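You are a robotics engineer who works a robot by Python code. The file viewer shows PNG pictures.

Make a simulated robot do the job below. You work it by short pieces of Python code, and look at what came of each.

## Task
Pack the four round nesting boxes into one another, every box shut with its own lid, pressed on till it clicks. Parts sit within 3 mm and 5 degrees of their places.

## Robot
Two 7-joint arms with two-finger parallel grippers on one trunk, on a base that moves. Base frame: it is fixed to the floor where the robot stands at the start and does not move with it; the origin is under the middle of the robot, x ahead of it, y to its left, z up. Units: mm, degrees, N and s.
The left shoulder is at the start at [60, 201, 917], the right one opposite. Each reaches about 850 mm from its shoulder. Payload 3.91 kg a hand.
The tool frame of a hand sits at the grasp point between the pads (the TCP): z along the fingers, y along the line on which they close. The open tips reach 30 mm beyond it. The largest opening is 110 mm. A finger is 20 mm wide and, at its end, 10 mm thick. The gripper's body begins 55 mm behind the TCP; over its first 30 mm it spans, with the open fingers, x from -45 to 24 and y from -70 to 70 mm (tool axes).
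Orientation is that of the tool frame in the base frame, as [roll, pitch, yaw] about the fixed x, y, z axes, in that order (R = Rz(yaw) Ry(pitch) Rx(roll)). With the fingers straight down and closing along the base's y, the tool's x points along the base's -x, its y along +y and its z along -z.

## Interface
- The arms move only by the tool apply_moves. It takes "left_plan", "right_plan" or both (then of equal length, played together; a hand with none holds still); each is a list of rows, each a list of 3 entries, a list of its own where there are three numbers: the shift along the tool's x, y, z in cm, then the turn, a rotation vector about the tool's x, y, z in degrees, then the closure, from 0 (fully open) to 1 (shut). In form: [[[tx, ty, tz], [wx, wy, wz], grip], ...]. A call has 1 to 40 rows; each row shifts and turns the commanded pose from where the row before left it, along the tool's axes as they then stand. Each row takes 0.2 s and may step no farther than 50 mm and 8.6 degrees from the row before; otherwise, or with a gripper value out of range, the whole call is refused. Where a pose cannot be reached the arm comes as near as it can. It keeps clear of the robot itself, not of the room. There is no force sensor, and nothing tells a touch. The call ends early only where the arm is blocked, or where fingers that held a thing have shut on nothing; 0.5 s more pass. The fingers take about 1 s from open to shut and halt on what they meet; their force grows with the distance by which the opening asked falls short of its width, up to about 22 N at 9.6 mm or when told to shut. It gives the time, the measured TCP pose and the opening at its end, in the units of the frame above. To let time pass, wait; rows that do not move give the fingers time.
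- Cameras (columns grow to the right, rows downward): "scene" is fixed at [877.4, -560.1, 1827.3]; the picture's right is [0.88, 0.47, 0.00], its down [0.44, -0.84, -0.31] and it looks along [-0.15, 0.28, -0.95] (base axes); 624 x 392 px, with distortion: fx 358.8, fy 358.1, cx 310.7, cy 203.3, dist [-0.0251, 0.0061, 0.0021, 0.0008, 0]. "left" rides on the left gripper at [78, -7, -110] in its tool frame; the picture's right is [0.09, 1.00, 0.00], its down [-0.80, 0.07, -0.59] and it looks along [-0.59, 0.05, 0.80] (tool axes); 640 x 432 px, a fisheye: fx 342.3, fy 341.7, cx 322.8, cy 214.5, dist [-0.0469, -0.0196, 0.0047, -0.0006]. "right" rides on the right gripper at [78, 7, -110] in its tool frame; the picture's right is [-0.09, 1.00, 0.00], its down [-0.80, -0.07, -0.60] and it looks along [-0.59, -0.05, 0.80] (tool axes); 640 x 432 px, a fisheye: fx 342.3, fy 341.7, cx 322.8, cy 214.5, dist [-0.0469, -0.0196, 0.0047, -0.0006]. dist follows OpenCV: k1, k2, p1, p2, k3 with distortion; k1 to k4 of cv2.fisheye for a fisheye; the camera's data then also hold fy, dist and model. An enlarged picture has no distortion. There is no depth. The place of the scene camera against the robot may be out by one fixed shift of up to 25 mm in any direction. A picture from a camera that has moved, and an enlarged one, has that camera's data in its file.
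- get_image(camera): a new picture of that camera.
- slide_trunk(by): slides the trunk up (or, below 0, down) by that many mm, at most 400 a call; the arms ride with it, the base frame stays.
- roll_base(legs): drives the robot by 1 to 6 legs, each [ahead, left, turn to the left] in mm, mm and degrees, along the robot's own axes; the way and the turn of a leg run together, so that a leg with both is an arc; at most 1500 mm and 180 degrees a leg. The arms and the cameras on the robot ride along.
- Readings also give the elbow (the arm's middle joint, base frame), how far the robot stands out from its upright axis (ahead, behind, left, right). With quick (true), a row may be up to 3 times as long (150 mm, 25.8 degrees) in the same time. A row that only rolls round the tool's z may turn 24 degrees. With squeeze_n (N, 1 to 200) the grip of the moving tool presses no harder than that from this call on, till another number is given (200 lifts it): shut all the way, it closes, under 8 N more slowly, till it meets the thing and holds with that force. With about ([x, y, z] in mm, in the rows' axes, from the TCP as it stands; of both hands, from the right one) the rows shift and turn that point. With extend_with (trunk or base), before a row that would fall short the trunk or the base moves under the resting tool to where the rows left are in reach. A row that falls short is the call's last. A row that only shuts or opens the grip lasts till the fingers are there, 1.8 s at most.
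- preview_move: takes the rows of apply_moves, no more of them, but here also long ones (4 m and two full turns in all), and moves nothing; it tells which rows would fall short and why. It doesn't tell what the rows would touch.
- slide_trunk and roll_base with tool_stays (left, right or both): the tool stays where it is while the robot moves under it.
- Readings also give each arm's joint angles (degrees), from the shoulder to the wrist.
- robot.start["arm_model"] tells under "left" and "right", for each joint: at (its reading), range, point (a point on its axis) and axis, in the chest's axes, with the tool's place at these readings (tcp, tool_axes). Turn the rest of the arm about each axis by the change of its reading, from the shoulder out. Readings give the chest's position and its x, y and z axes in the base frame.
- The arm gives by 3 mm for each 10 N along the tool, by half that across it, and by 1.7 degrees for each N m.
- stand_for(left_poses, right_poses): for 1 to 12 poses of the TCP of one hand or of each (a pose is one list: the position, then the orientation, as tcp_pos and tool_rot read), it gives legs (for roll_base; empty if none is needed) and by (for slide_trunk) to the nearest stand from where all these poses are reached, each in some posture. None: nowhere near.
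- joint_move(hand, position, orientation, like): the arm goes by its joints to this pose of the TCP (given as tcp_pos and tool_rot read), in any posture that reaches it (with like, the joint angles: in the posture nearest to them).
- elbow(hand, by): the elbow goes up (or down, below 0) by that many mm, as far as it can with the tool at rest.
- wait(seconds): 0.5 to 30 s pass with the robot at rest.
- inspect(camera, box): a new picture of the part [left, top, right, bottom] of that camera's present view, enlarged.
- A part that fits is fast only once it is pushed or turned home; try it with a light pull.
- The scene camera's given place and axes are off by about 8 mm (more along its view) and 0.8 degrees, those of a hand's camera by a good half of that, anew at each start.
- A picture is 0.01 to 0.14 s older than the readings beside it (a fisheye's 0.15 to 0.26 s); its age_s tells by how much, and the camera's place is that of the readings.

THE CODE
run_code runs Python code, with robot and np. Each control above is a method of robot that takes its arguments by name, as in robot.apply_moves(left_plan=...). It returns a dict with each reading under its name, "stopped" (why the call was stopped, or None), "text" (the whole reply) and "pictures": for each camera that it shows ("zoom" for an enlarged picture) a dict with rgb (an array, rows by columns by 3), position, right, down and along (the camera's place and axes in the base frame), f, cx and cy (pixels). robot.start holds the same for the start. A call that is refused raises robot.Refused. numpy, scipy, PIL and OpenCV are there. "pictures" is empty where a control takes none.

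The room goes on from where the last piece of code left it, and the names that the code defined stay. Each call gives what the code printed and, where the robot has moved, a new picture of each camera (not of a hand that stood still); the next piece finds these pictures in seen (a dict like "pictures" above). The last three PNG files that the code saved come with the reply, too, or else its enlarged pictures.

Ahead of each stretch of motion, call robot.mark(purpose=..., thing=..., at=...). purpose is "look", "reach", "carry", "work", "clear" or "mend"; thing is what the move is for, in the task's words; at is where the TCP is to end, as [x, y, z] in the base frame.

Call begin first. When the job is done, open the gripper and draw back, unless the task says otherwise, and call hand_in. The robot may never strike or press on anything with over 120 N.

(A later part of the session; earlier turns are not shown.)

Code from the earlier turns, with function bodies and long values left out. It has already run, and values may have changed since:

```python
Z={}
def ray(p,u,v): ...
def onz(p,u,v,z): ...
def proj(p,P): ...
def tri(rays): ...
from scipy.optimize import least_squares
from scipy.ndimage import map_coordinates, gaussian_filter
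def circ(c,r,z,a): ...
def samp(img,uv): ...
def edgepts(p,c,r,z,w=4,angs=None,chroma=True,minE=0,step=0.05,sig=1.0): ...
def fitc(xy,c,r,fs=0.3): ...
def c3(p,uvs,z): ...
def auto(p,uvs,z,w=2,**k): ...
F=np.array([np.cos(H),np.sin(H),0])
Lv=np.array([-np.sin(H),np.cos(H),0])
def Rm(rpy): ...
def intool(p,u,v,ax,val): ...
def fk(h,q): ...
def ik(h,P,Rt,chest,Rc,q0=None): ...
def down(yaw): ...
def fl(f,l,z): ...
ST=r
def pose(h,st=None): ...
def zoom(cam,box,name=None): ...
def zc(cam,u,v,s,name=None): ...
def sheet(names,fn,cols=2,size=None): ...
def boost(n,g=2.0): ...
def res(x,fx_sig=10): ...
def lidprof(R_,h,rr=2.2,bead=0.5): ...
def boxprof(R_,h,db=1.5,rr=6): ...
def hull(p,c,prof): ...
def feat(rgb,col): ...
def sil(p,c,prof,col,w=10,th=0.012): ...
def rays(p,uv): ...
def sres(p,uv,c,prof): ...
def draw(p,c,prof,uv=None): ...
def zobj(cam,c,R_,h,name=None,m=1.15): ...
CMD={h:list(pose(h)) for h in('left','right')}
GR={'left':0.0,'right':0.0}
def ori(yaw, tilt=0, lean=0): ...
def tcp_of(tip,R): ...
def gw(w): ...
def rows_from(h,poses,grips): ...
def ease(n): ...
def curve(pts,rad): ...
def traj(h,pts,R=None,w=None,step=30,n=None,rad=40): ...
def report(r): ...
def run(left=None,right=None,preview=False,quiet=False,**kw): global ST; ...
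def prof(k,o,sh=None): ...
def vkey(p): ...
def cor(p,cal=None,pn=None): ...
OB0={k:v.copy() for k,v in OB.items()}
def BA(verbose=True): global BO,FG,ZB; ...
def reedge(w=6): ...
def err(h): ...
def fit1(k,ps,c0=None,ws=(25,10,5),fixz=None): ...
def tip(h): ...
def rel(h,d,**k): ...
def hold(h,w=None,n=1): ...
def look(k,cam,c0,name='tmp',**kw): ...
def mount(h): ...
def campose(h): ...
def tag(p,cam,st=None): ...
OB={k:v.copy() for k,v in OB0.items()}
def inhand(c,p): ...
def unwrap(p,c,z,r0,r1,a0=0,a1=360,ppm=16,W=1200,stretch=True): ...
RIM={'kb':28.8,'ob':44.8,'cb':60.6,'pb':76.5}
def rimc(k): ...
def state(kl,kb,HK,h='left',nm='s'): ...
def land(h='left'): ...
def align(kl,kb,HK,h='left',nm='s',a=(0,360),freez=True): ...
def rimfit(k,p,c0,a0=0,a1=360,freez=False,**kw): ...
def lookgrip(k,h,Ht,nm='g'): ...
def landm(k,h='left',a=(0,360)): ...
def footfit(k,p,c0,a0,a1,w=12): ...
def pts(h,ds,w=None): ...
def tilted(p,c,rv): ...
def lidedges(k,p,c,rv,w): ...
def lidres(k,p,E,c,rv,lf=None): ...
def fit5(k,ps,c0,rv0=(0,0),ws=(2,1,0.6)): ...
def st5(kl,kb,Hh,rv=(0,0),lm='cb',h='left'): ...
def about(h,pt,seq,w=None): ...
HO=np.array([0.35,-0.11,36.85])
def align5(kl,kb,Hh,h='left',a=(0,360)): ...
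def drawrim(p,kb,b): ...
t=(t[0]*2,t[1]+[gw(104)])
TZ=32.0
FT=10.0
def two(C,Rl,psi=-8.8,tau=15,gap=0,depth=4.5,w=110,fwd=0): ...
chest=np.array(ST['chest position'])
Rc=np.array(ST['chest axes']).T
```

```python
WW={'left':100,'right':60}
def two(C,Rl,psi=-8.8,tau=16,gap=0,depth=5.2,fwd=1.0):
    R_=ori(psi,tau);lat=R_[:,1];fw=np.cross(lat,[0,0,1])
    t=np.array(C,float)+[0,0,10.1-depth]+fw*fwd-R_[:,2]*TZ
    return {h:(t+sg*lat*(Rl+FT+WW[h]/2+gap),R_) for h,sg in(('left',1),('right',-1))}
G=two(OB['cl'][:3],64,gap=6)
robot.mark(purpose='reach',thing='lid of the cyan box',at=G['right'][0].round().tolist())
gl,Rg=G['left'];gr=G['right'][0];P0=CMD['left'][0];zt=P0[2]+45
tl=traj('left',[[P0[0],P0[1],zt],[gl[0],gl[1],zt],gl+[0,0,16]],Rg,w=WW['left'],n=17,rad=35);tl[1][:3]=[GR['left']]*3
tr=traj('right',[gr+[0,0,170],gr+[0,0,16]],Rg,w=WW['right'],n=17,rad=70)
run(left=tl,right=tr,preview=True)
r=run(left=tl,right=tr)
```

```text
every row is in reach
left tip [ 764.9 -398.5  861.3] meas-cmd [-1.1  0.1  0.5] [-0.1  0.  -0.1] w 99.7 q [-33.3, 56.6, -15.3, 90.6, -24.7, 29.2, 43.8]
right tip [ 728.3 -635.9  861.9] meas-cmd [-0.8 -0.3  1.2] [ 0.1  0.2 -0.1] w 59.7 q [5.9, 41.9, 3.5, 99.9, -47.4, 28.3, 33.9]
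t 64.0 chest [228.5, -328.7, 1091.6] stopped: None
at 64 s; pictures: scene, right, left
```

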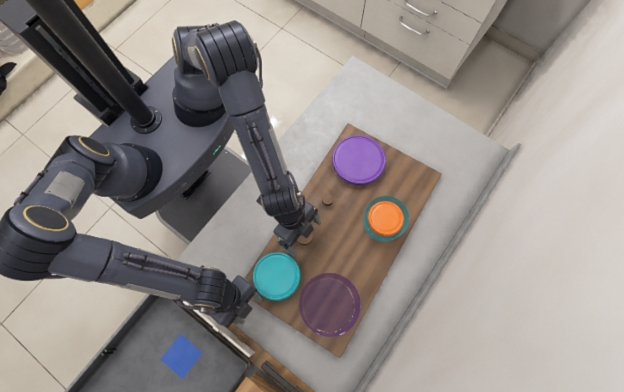

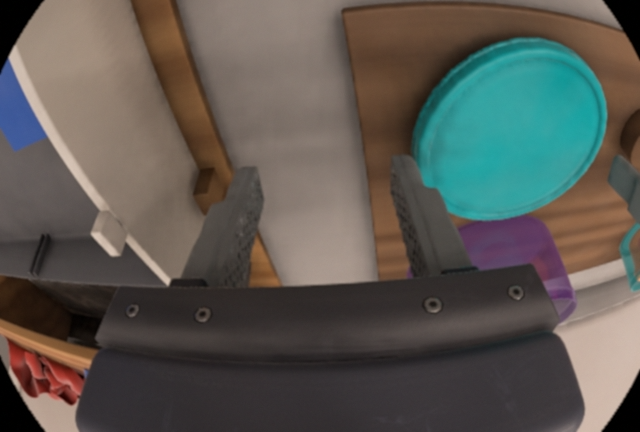

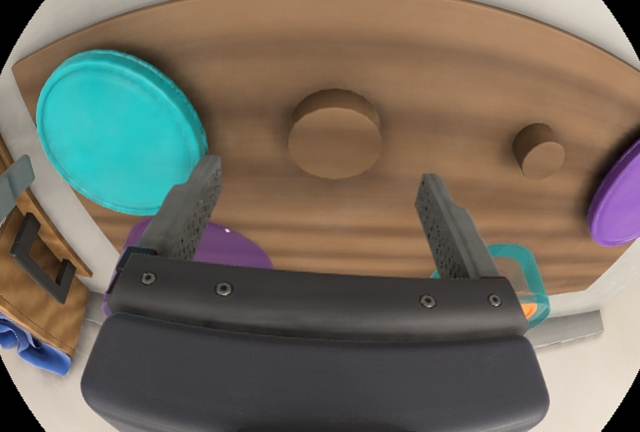

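```python
def zfit(h,c,R_,hh,name):
    for m in(1.0,0.85,0.72,0.6):
        z=zobj(h,c,R_,hh,name,m=m);uv=proj(cor(z,pn={}),circ(c,R_,c[2]+hh/2,np.radians(np.arange(0,360,10.))))
        if (uv.max(0)-uv.min(0)).max()>500: break
    return z
def both(k,c0,rv=(0,0),save=True,ws=(2.5,1.2,0.6)):
    ims=[];out={}
    for h,sg in(('left',-1),('right',1)):
        p=cor(zfit(h,c0,OB[k][3],10,'b'+h[0]),pn={});c1=fit1(k,[tilted(p,np.array(c0),rv)],c0,ws=(16,8))[0]
        if np.linalg.norm(c1-c0)>8:c1=c0
        x,m=fit5(k,[p],c1,rv,ws=ws)
        back=p['T']+p['R']@[0,sg*(ST[h+'_grip_width']/2+FT),TZ];lat=CMD[h][1][:,1];fw=np.cross(lat,[0,0,1]);d=x[:3]-back
        out[h]=dict(x=x,gap=sg*(d@lat)-OB[k][3],fwd=-d@fw,depth=d[2]+10.1,p=p,ih=inhand(x[:3],p))
        print(h,x,m,'gap %.2f fwd %.2f depth %.2f'%(out[h]['gap'],out[h]['fwd'],out[h]['depth']));ims.append(draw(tilted(p,x[:3],x[3:]),x[:3],prof(k,OB[k])))
    if save: sheet(ims,'a.png')
    return out
o=both('cl',OB['cl'][:3]);print(OB['cl'])
ps=cor(zobj('scene',rimc('cb'),64,0,'t2'));b,sc=rimfit('cb',ps,rimc('cb'));print(b,b-rimc('cb'),fit1('ol',[ps],b-[0,0,19.3],fixz=b[2]-19.3)[0]-b)
zc('left',512,285,42,'t1');sheet(['t1','t2'],'b.png')
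```

```text
left [ 746.59 -527.9   838.38   -0.12   -0.07] 0.103 gap 6.14 fwd 0.07 depth -12.37
right [ 745.48 -526.62  838.73    0.43   -0.07] 0.108 gap 7.13 fwd 0.56 depth -10.96
[ 745.6  -526.93  837.92   63.69   10.09]
[ 938.51 -247.81  888.83] [0.49 0.89 0.  ] [ -0.83  -0.33 -19.3 ]
at 64 s; pictures: a.png, b.png
```

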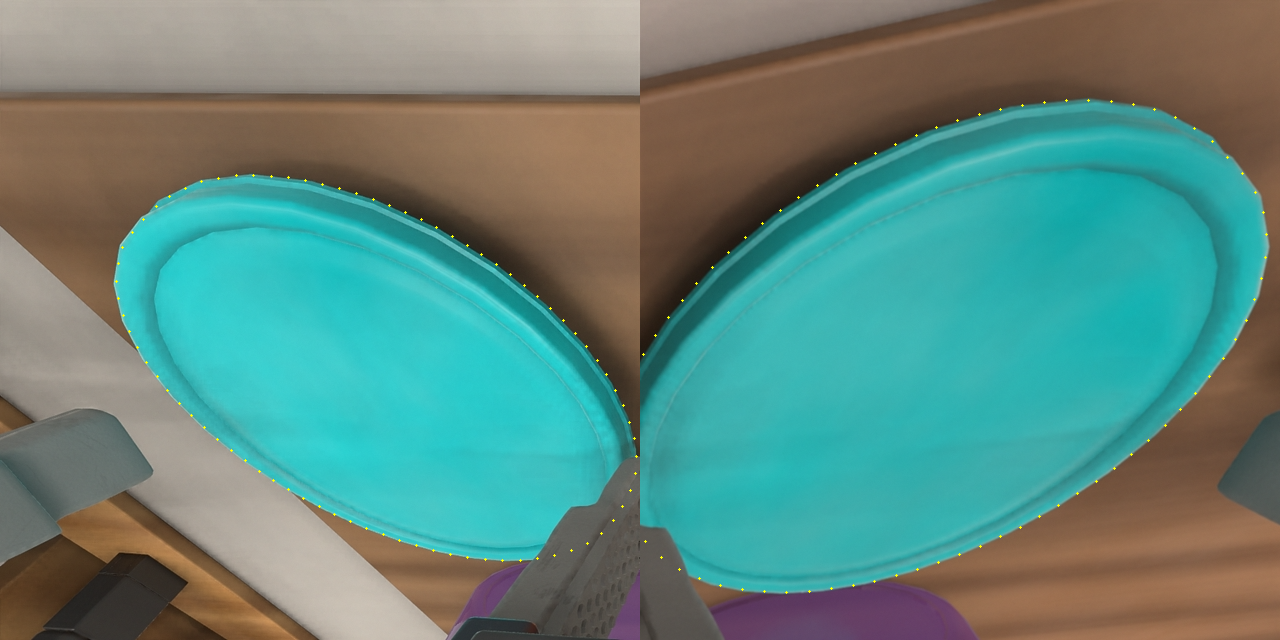

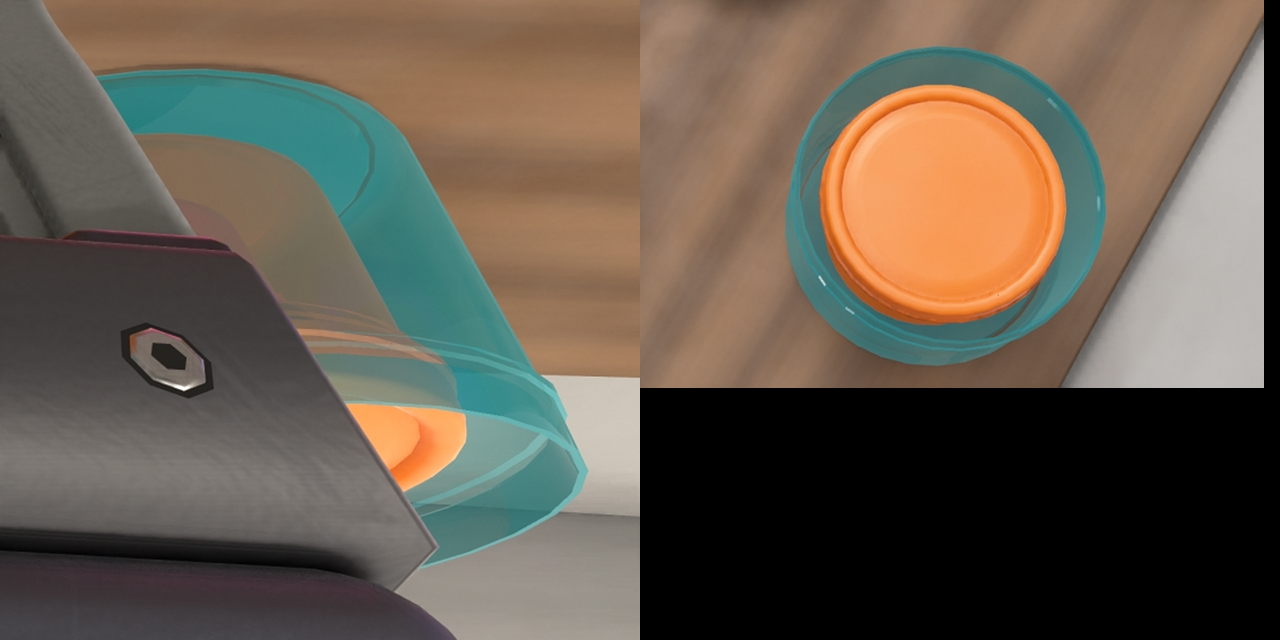

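```python
OB['cb'][:2]=[938.4,-248.1]
LAT=CMD['left'][1][:,1].copy();FW=np.cross(LAT,[0,0,1]);UP=np.array([0,0,1.])
r=run(left=rel('left',-3.5*LAT+0.9*FW-17.4*UP,n=4),right=rel('right',4.2*LAT+0.6*FW-16.8*UP,n=4))
o=both('cl',OB['cl'][:3])
```

```text
left tip [ 765.3 -401.4  843.9] meas-cmd [-1.   0.8  0.5] [-0.1  0.  -0.1] w 99.7 q [-33.1, 59.3, -15.8, 90.0, -24.8, 27.1, 44.5]
right tip [ 728.7 -631.8  844.3] meas-cmd [-1.7 -0.2  0.4] [ 0.1  0.2 -0.1] w 59.7 q [4.9, 44.3, 1.6, 99.8, -48.8, 25.8, 35.9]
t 66.1 chest [228.6, -328.7, 1091.6] stopped: None
left [ 746.15 -528.45  837.5    -0.12   -0.04] 0.103 gap 3.72 fwd 0.82 depth 5.92
right [ 747.79 -526.56  837.31    0.29   -0.26] 0.098 gap 3.92 fwd -0.06 depth 5.24
at 66 s; pictures: scene, right, left, a.png
```

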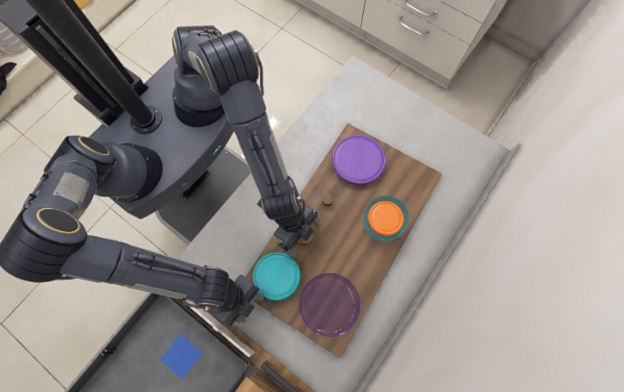

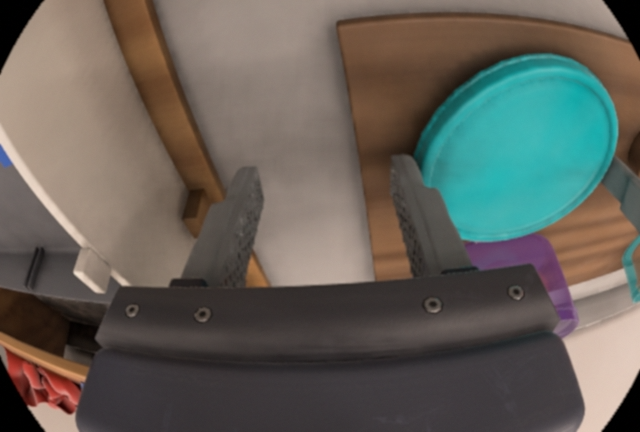

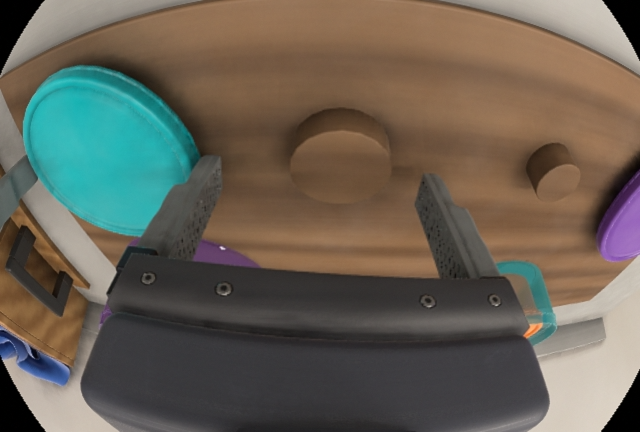

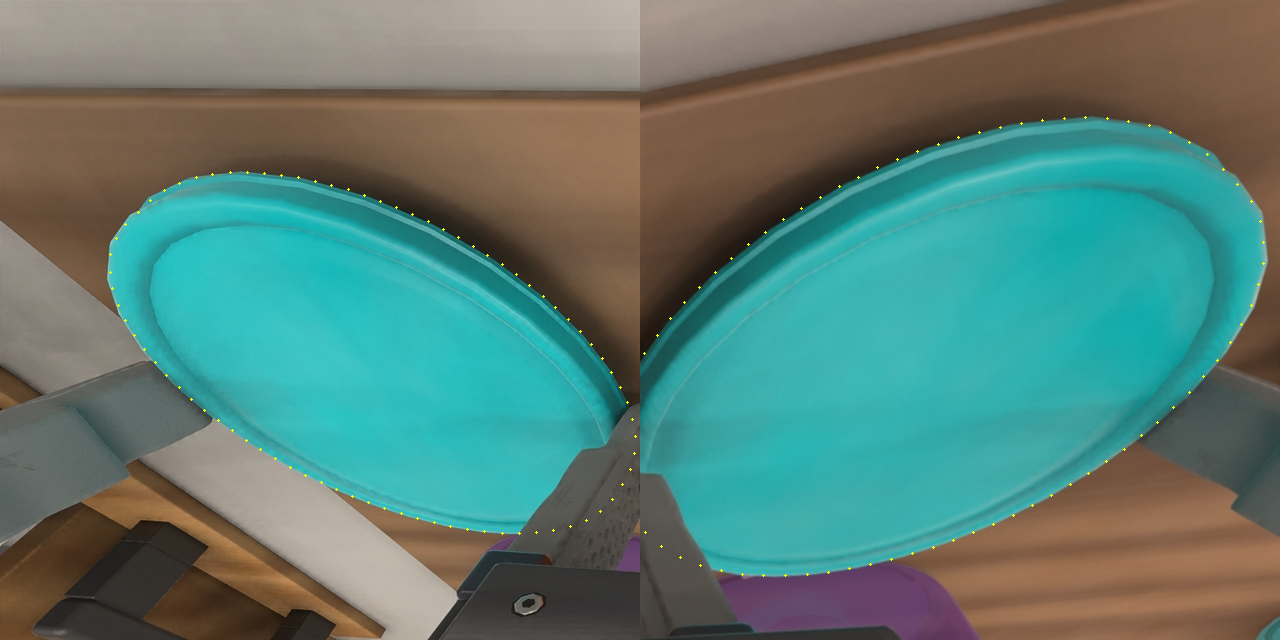

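```python
r=run(left=rel('left',-7.8*LAT,n=4),right=rel('right',7.9*LAT+0.8*FW-0.5*UP,n=4))
o=both('cl',OB['cl'][:3])
```

```text
left tip [ 765.4 -405.4  844.5] meas-cmd [0.3 4.3 1.2] [0.4 0.  0. ] w 97.7 q [-33.7, 59.8, -15.8, 89.1, -24.6, 28.2, 44.8]
right tip [ 730.2 -630.   843.6] meas-cmd [-2.2 -5.7  0.2] [-0.5  0.2 -0.6] w 57.7 q [3.5, 44.8, 0.6, 99.5, -49.1, 26.0, 37.5]
t 67.2 chest [228.3, -328.6, 1091.7] stopped: None
left [ 747.9  -528.15  838.36   -0.2    -0.11] 0.104 gap 1.93 fwd 0.76 depth 5.78
right [ 746.94 -527.85  836.82   -0.08   -0.17] 0.105 gap 1.95 fwd 0.56 depth 5.61
at 67 s; pictures: scene, right, left, a.png
```

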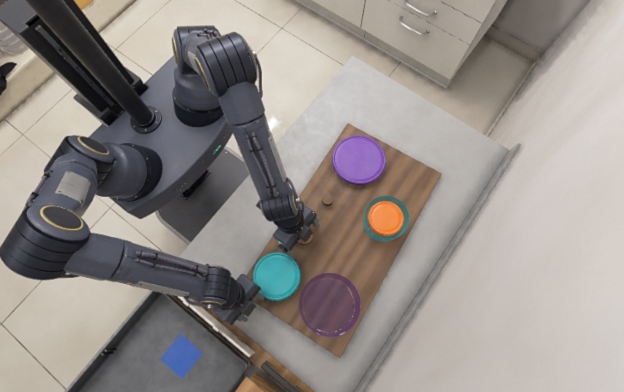

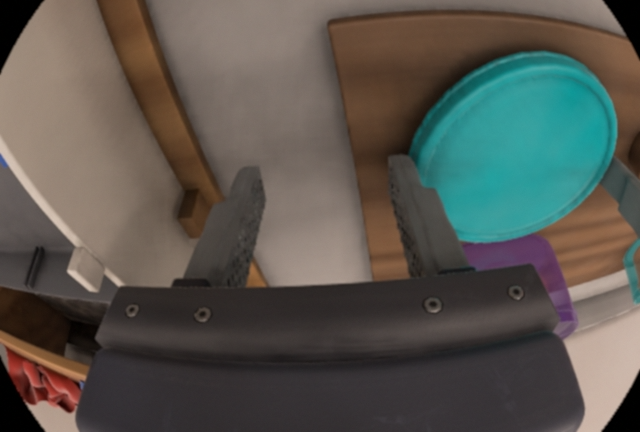

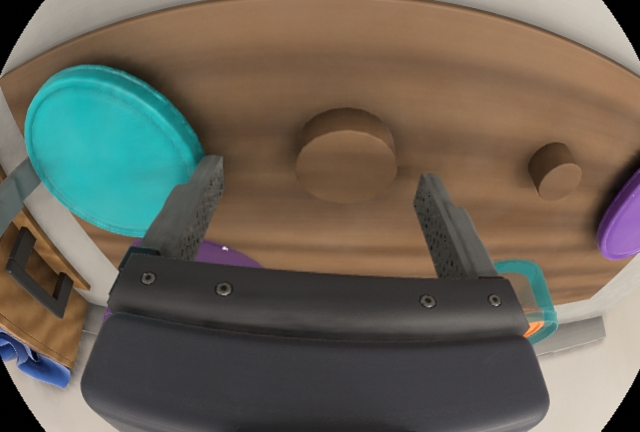

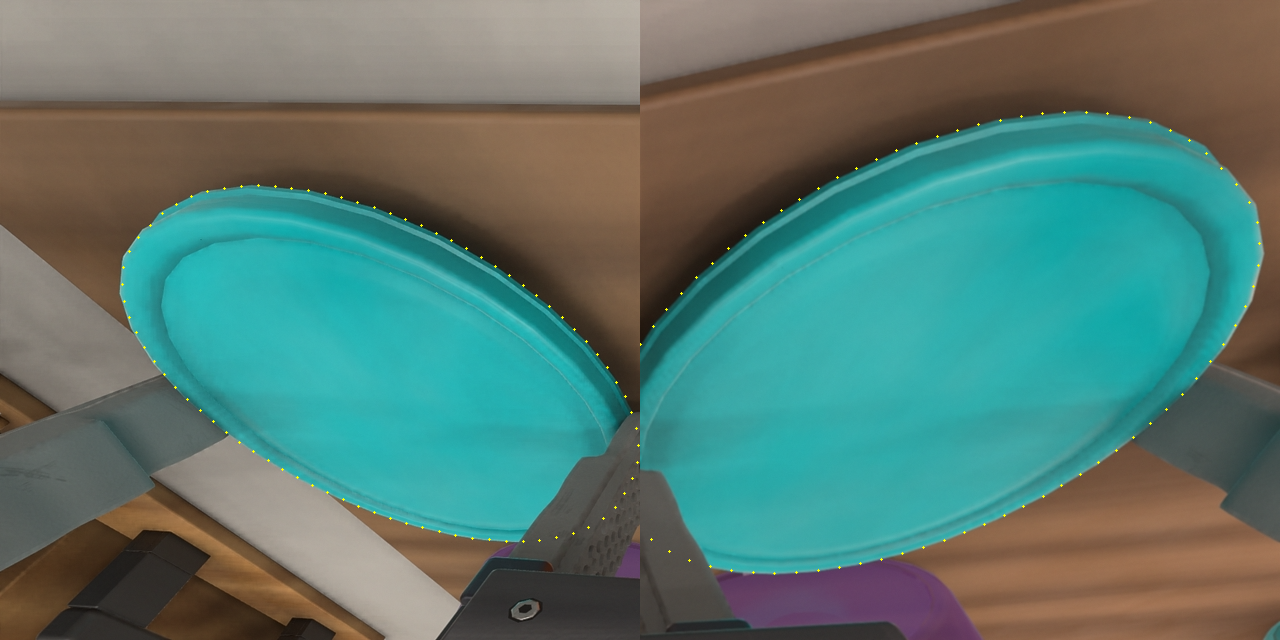

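```python
def mv2(ds,n=None,step=15,rad=20,sq=0):
    tl=traj('left',[CMD['left'][0]+np.array(d,float)-sq*LAT for d in ds],n=n,step=step,rad=rad)
    tr=traj('right',[CMD['right'][0]+np.array(d,float)+sq*LAT for d in ds],n=len(tl[0]),rad=rad)
    return dict(left=tl,right=tr)
D=rimc('cb')-OB['cl'][:3]
robot.mark(purpose='carry',thing='lid of the cyan box',at=(CMD['right'][0]+D).round().tolist())
CL=OB['cl'][:3].copy()
r=run(**mv2([[0,0,10]],n=3));CL+=[0,0,10]
o=both('cl',CL)
```

```text
left tip [ 765.4 -403.9  853.2] meas-cmd [ 0.4  5.6 -0.1] [ 0.7  0.1 -0. ] w 97.7 q [-34.2, 58.6, -15.9, 89.4, -24.6, 29.4, 44.7]
right tip [ 732.2 -628.4  852.6] meas-cmd [-0.2 -4.  -0.9] [-0.8  0.1 -0.5] w 57.7 q [2.8, 43.6, 0.6, 99.8, -48.9, 26.9, 37.6]
t 68.1 chest [228.6, -328.8, 1091.6] stopped: None
left [ 748.46 -528.    848.24   -0.11   -0.02] 0.1 gap 1.15 fwd 0.19 depth 6.15
right [ 747.63 -527.41  845.77    0.11   -0.16] 0.099 gap 1.46 fwd 1.69 depth 6.05
at 68 s; pictures: scene, right, left, a.png
```

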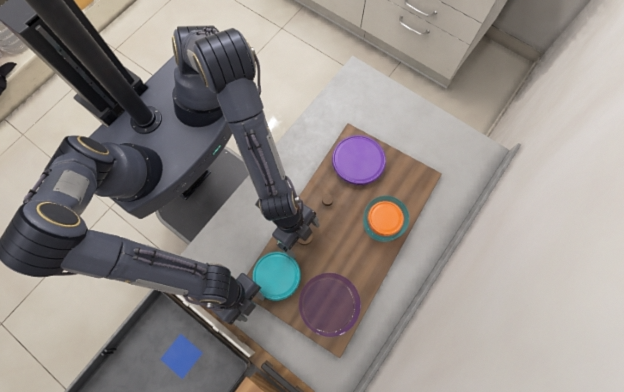

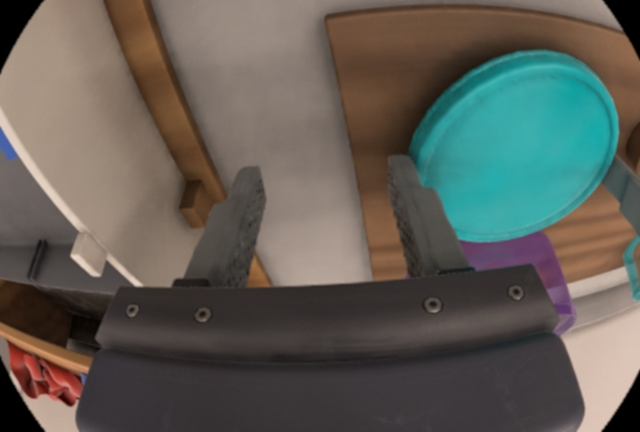

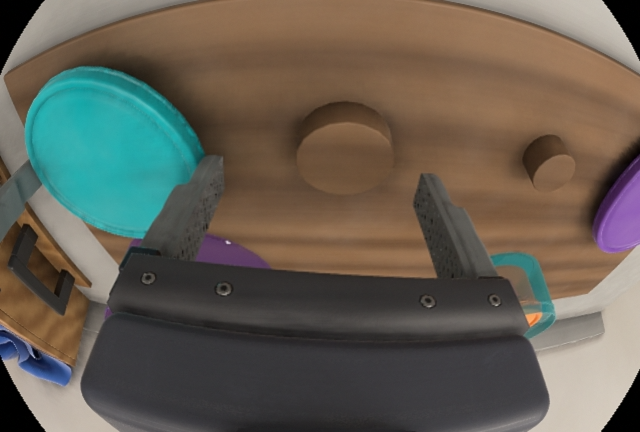

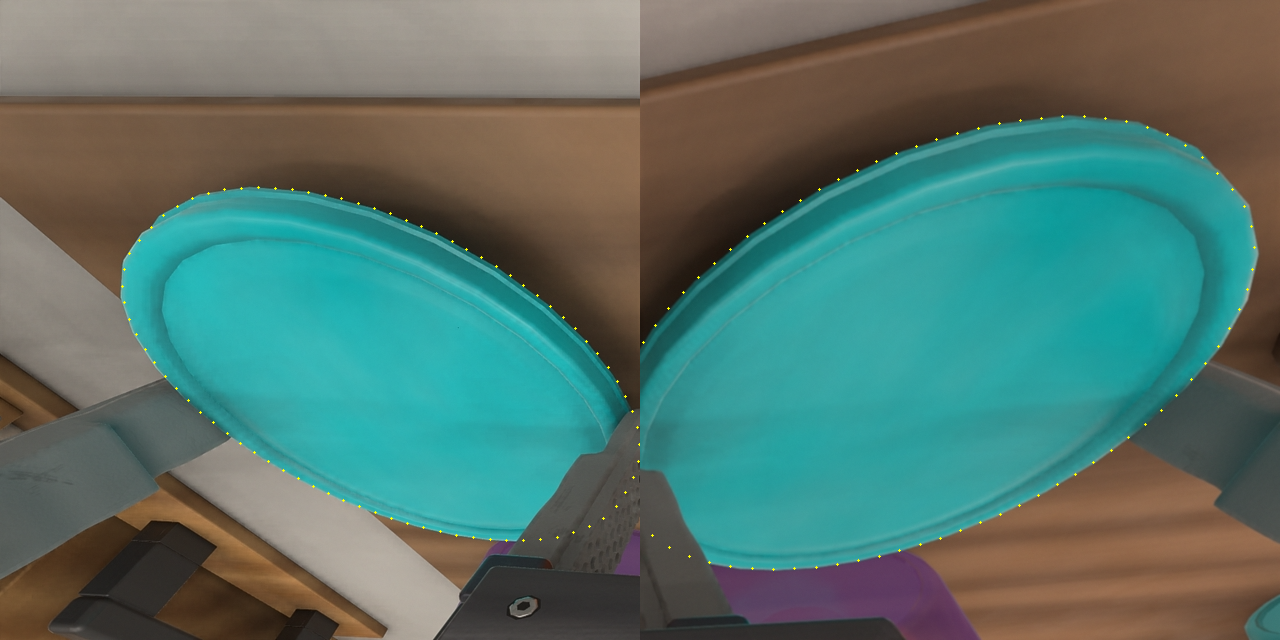

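```python
CL=np.array([747.0,-527.2,847.9])
tg=rimc('cb')+[0,0,11];D=tg-CL
m=mv2([[0,0,921-CL[2]],[D[0],D[1],921-CL[2]],D],step=15,rad=25)
run(**m,preview=True)
r=run(**m);CL=tg
o=both('cl',CL)
```

```text
every row is in reach
left tip [ 956.7 -124.5  904.3] meas-cmd [ 0.2  6.  -1. ] [ 0.5 -0.1  0. ] w 97.8 q [6.7, 56.0, -4.9, 55.5, -16.9, 50.1, -2.9]
right tip [ 926.8 -348.7  905. ] meas-cmd [ 2.9 -3.2 -0.4] [-1.1 -0.  -0.5] w 57.7 q [-25.3, 85.2, 9.4, 21.6, -37.5, 70.8, 35.1]
t 74.1 chest [228.4, -327.0, 1089.9] stopped: None
left [ 940.3  -247.04  898.94   -0.25    0.01] 0.127 gap 0.83 fwd -0.80 depth 6.24
right [ 941.11 -244.26  899.15    0.2    -0.24] 0.12 gap 1.31 fwd 2.47 depth 6.16
at 74 s; pictures: scene, right, left, a.png
```

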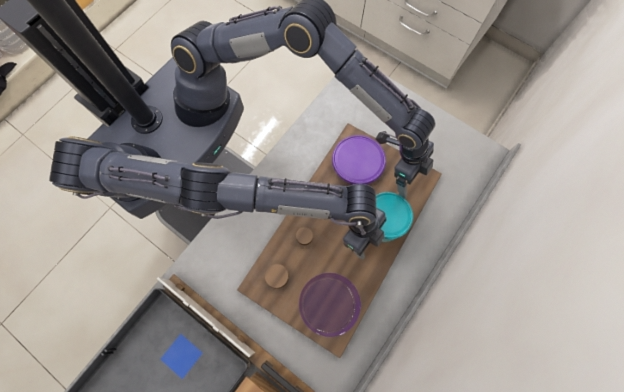

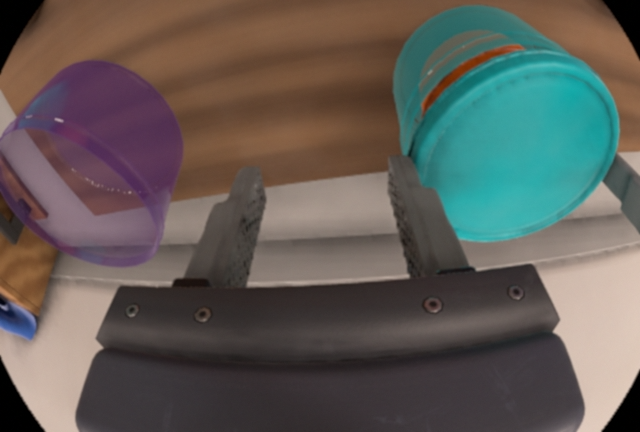

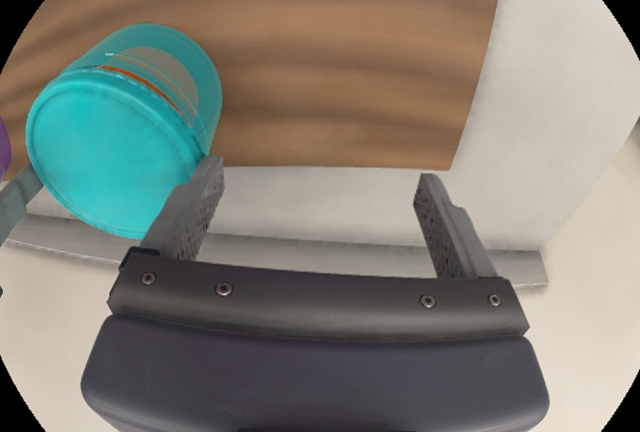

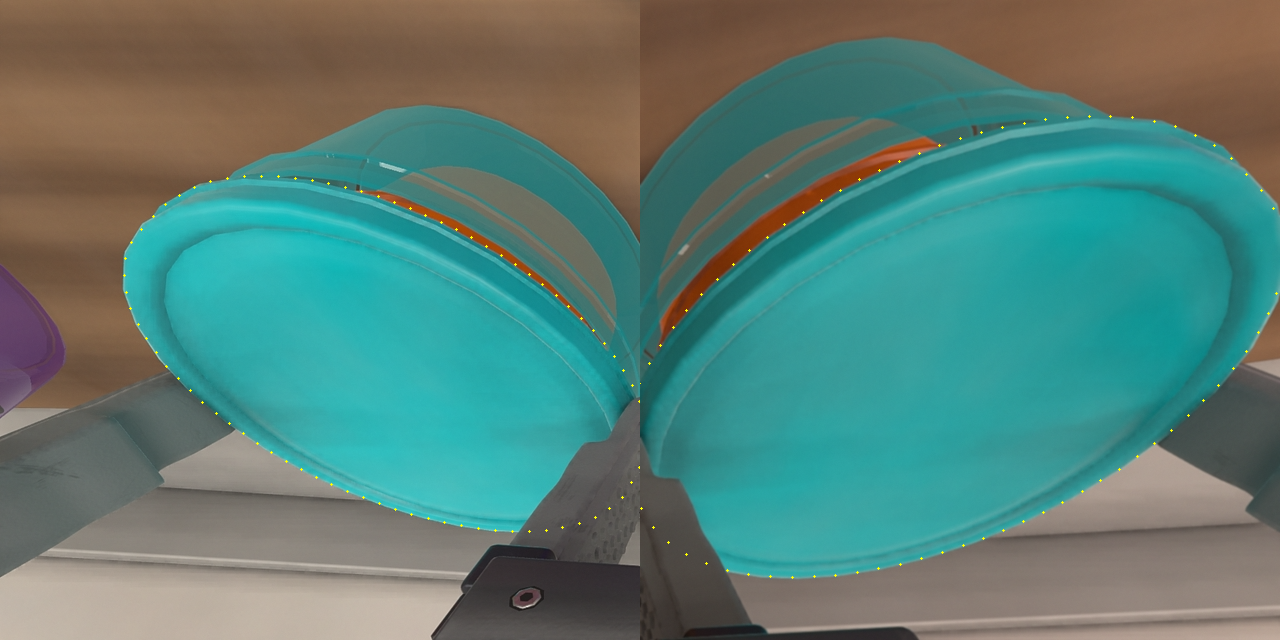

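```python
def scenelid(k,c0,nm='t2'):
    ps=cor(zobj('scene',c0,OB[k][3]+4,0,nm));c=fit1(k,[ps],c0,fixz=c0[2],ws=(10,5,3))[0]
    E=lidedges(k,ps,c,(0,0),1.0);s=least_squares(lambda q:lidres(k,ps,[E[0],[],E[2]],np.r_[q,c0[2]],(0,0)),c[:2],loss='cauchy',f_scale=.2)
    return c,s.x,ps
def relrim(kb,o,dzs):
    ims=[]
    for h in o:
        c=o[h]['x'][:3];p=o[h]['p'];an=np.degrees(np.arctan2(*(p['position']-c)[1::-1]))
        for dz in dzs:
            u=(p['position']-c);c0=np.r_[c[:2]+REL0+u[:2]/u[2]*(dzs[1]-dz),c[2]-dz]
            b,sc=rimfit(kb,p,c0,an-45,an+45,rng=1.5);print(h,dz,(b-c)[:2],sc)
            if dz==dzs[1]: ims.append(unwrap(p,b,b[2],RIM[kb]-8,RIM[kb]+8,an-80,an+80))
    return ims
c,c2,ps=scenelid('cl',np.array([940.5,-246,899.]));print(c,c2,'foot',footfit('cb',ps,OB['cb'][:3],270,330),OB['cb'][:2]-c2)
REL0=OB['cb'][:2]-c2
ims=relrim('cb',o,(9,10,11));sheet(ims,'a.png',1);sheet([draw(ps,c,prof('cl',OB['cl']))],'b.png',1)
```

```text
[ 939.39 -246.74  899.  ] [ 939.36 -246.79] foot (array([ 938.23, -248.73,  824.73]), 18) [-0.96 -1.31]
left 9 [-0.74 -1.11] 9.52
left 10 [ 0.65 -2.74] 10.19
left 11 [ 1.05 -3.39] 10.11
right 9 [-1.55 -3.79] 9.76
right 10 [-1.09 -3.24] 9.75
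right 11 [-0.56 -2.48] 9.87
at 74 s; pictures: a.png, b.png
```

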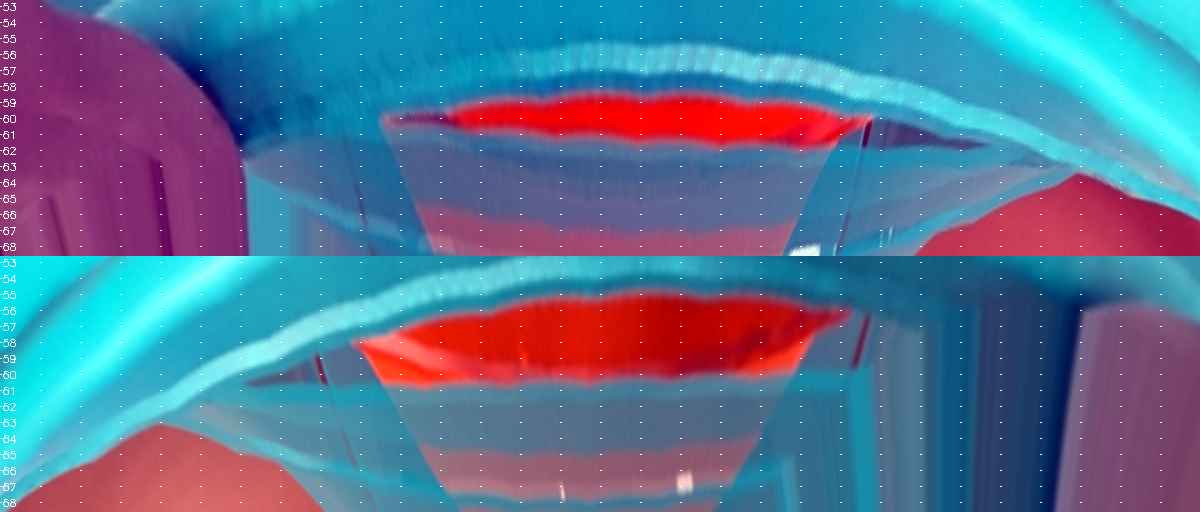

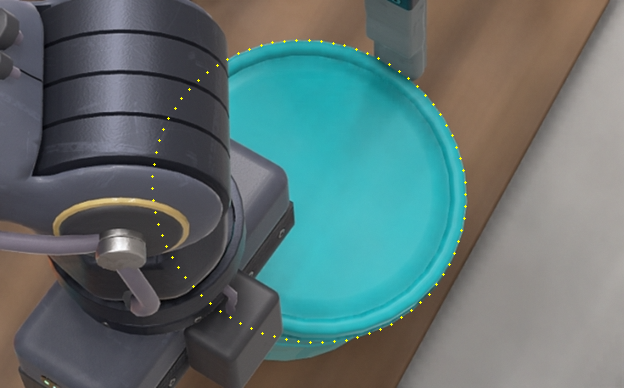

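```python
def scanedge(p,c,r0,w,angs,fn,th=0):
    img=gaussian_filter(fn(p['rgb'].astype(float)),1.0);res=[]
    for a in np.radians(angs):
        rs=np.arange(r0-w,r0+w,0.04);uv=proj(p,np.stack([c[0]+rs*np.cos(a),c[1]+rs*np.sin(a),np.full_like(rs,c[2])],1))
        if uv.min()<2 or uv[:,0].max()>img.shape[1]-3 or uv[:,1].max()>img.shape[0]-3: continue
        g=gaussian_filter(np.gradient(map_coordinates(img,[uv[:,1],uv[:,0]],order=1)),3)/0.04;i=g.argmax()
        if 2<i<len(rs)-3 and g[i]>th: res.append(uv[i])
    return np.array(res).reshape(-1,2)
Es={}
for h in o:
    cc=o[h]['x'][:3];p=o[h]['p'];an=np.degrees(np.arctan2(*(p['position']-cc)[1::-1]))
    Es[h]=scanedge(p,cc+[-1,-2,-10],59.4,3,an+np.arange(-20,26,1),lambda i:-i[...,0],30)
def f(d): return np.concatenate([sres(o[h]['p'],Es[h],o[h]['x'][:3]+d,np.array([[59.35,0]])) for h in o])
for wgt in(0,1,3):
    s=least_squares(lambda d:np.r_[f(d),wgt*(d[:2]-[-0.85+0.064*(-d[2]-10.17),-1.02+0.345*(-d[2]-10.17)])],[-1,-2,-10]);print(s.x,np.std(f(s.x)),[len(e) for e in Es.values()])
for h in o:
    cc=o[h]['x'][:3];p=cor(zobj(h,OB['cb'][:3],60,20,'f'+h[0],m=0.95),pn={});an=np.degrees(np.arctan2(*(p['position']-cc)[1::-1]))
    print(h,footfit('cb',p,cc+s.x-[0,0,64.1],an-70,an+70)[0]-cc)
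print(fit1('cl',[cor(Z['cl_1s'])],OB0['cl'][:3],fixz=OB0['cl'][2])[0]-OB0['cl'][:3],rimfit('cb',cor(Z['cb_1s']),np.r_[OB0['cb'][:2],888.83])[0][:2]-OB0['cb'][:2])
sheet(['fl','fr'],'a.png')
```

```text
[ -1.43  -3.14 -11.27] 0.1455296033722309 [46, 46]
[ -1.68  -3.01 -10.97] 0.15610225392404128 [46, 46]
[ -1.85  -2.59 -10.6 ] 0.3151528565335116 [46, 46]
left [ -1.65  -2.31 -74.7 ]
right [ -2.04  -2.77 -74.7 ]
[0.03 0.06 0.  ] [0.64 0.76]
at 74 s; pictures: a.png
```

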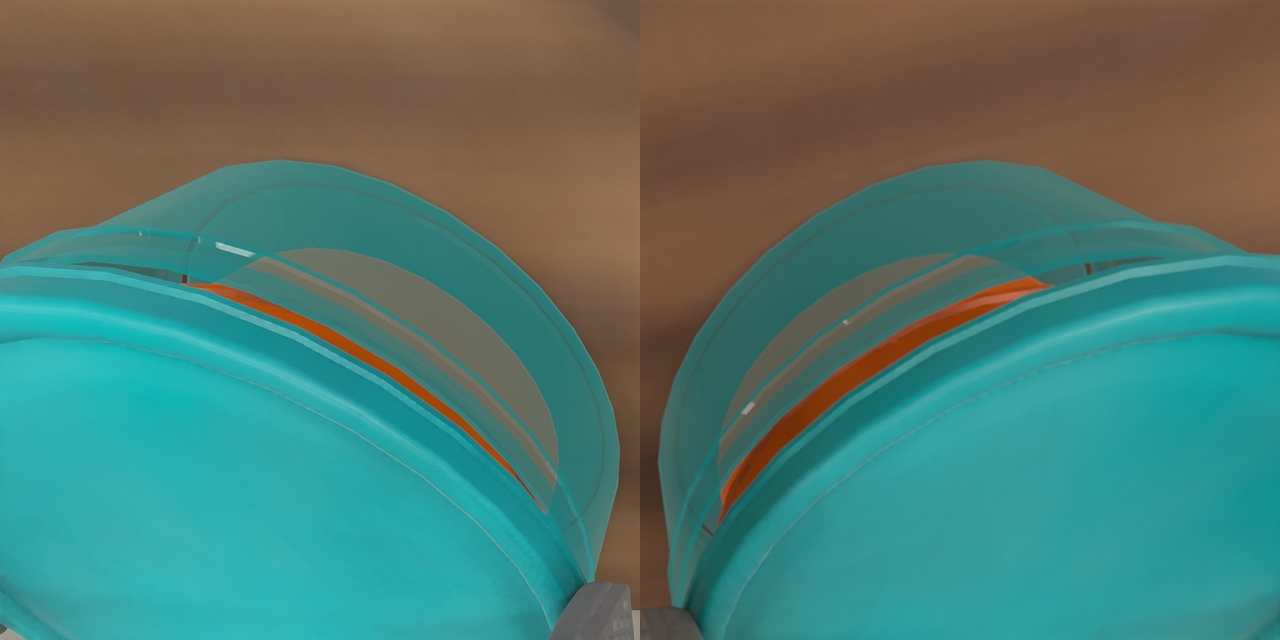

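```python
r=run(**mv2([[-1.1,-2.0,-7.5]],n=4));CL=rimc('cb')+[0,0,3.5]
def meas2(kl,kb,CL,dz,rv=(0,0)):
    o=both(kl,CL,rv);c,c2,ps=scenelid(kl,np.r_[CL[:2],rimc(kb)[2]+dz]);print('scene lid',c2,'foot',footfit(kb,ps,OB[kb][:3],270,330)[0] if kb=='cb' else '')
    Ef={}
    for h in o:
        cc=o[h]['x'][:3];p=cor(zobj(h,OB[kb][:3],RIM[kb],20,'f'+h[0],m=0.95),pn={});an=np.degrees(np.arctan2(*(p['position']-cc)[1::-1]))
        print(h,'foot-lid',footfit(kb,p,cc-[0,0,OB[kb][4]+dz],an-70,an+70)[0]-cc)
    sheet(['fl','fr'],'b.png');return o
o=meas2('cl','cb',CL,3.5)
```

```text
left tip [ 957.8 -125.5  897.1] meas-cmd [ 2.4  7.  -0.6] [0.5 0.  0. ] w 98.0 q [6.6, 56.5, -5.0, 55.7, -17.0, 49.4, -2.6]
right tip [ 924.3 -349.8  897.6] meas-cmd [ 1.5 -2.3 -0.3] [-1.1 -0.  -0.5] w 57.6 q [-24.8, 84.7, 9.1, 24.1, -37.7, 69.0, 35.9]
t 75.3 chest [228.4, -327.0, 1089.9] stopped: None
left [ 939.28 -247.88  891.97    0.59   -0.06] 0.125 gap 0.49 fwd -0.33 depth 5.51
right [ 938.67 -248.78  891.27    0.85   -0.27] 0.118 gap 1.39 fwd 2.44 depth 6.96
scene lid [ 938.33 -249.04] foot [ 938.45 -248.48  824.73]
left foot-lid [ -0.34  -0.4  -67.61]
right foot-lid [ -0.36  -0.01 -67.61]
at 75 s; pictures: scene, right, left, a.png, b.png
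```

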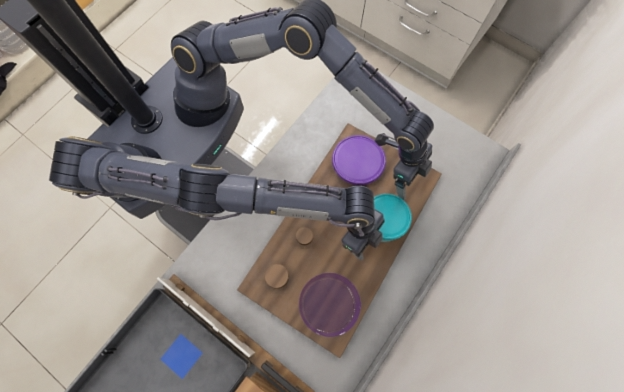

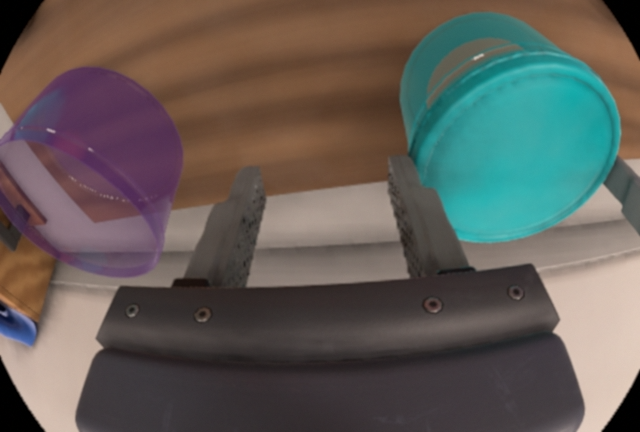

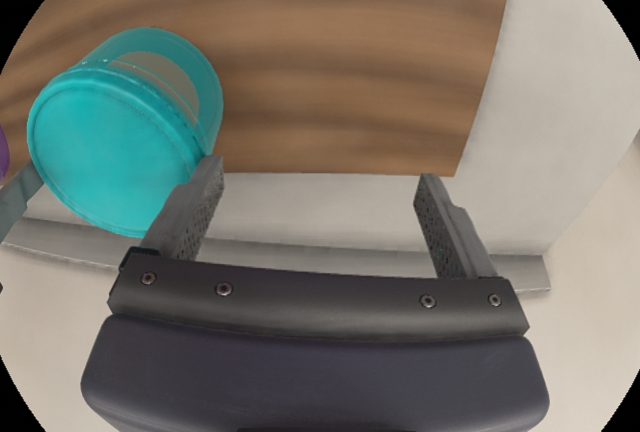

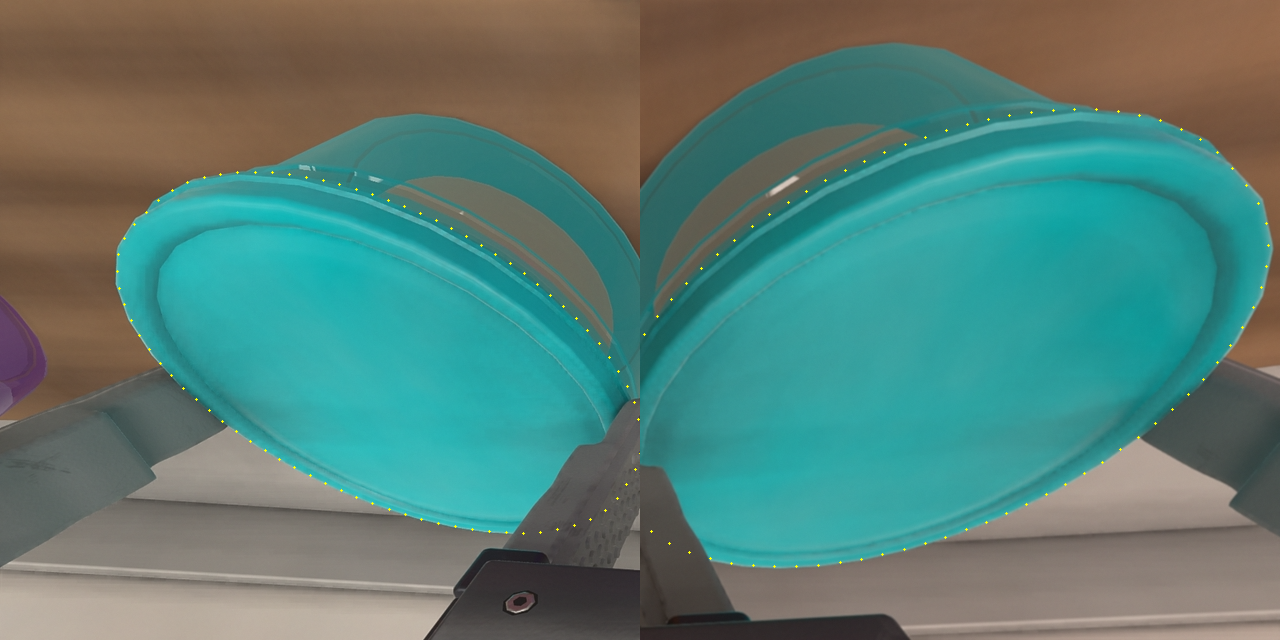

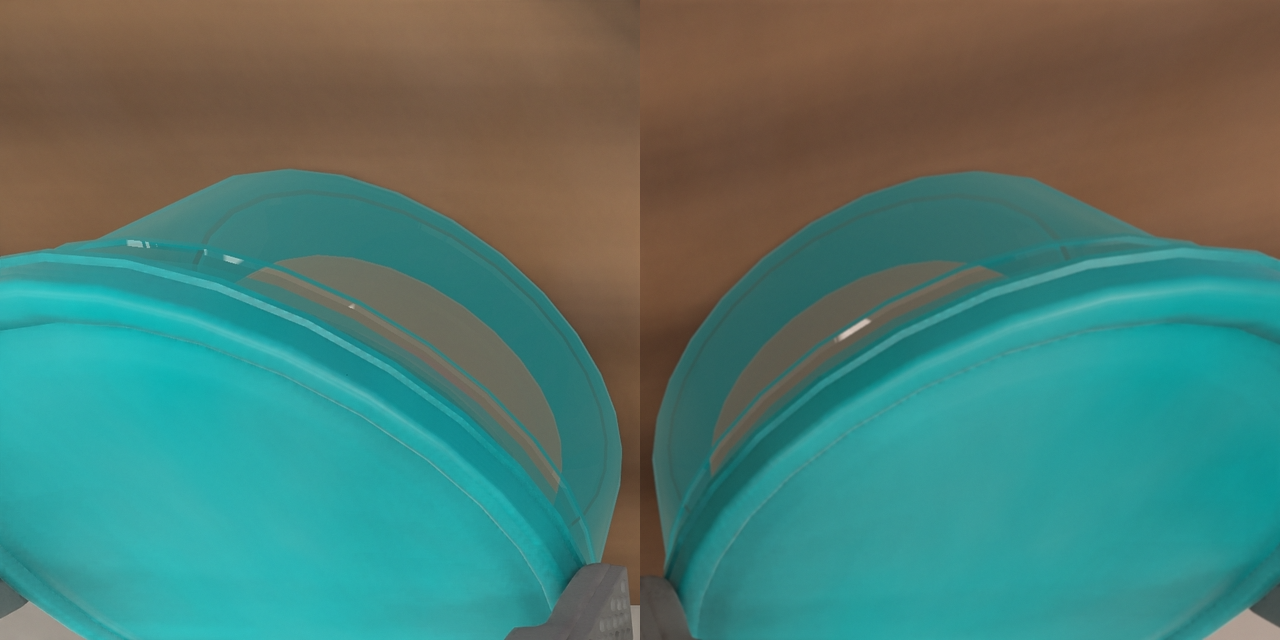

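```python
r=run(left=rel('left',[-0.3,0,-6.4],n=4),right=rel('right',[-0.3,0,-5.4],n=4));CL=rimc('cb')+[0,0,-1.5]
o=meas2('cl','cb',CL,-1.5)
```

```text
left tip [ 955.6 -125.5  891.2] meas-cmd [ 0.5  7.  -0.2] [ 0.5 -0.1  0. ] w 98.0 q [6.9, 56.9, -5.1, 56.3, -17.0, 48.4, -2.6]
right tip [ 924.6 -350.8  891.7] meas-cmd [ 2.1 -3.4 -0.8] [-1.  -0.  -0.6] w 57.7 q [-24.6, 84.9, 9.0, 24.7, -37.7, 68.1, 36.2]
t 76.6 chest [228.4, -327.0, 1089.9] stopped: None
left [ 939.72 -249.36  883.47    0.12    0.64] 0.107 gap 2.15 fwd -1.06 depth 4.73
right [ 938.39 -248.29  886.05    0.42    0.87] 0.101 gap 1.17 fwd 2.64 depth 6.59
scene lid [ 937.45 -249.58] foot [ 938.15 -248.64  824.73]
left foot-lid [  0.66  -0.18 -62.61]
right foot-lid [  0.74   0.43 -62.61]
at 77 s; pictures: scene, right, left, a.png, b.png
```

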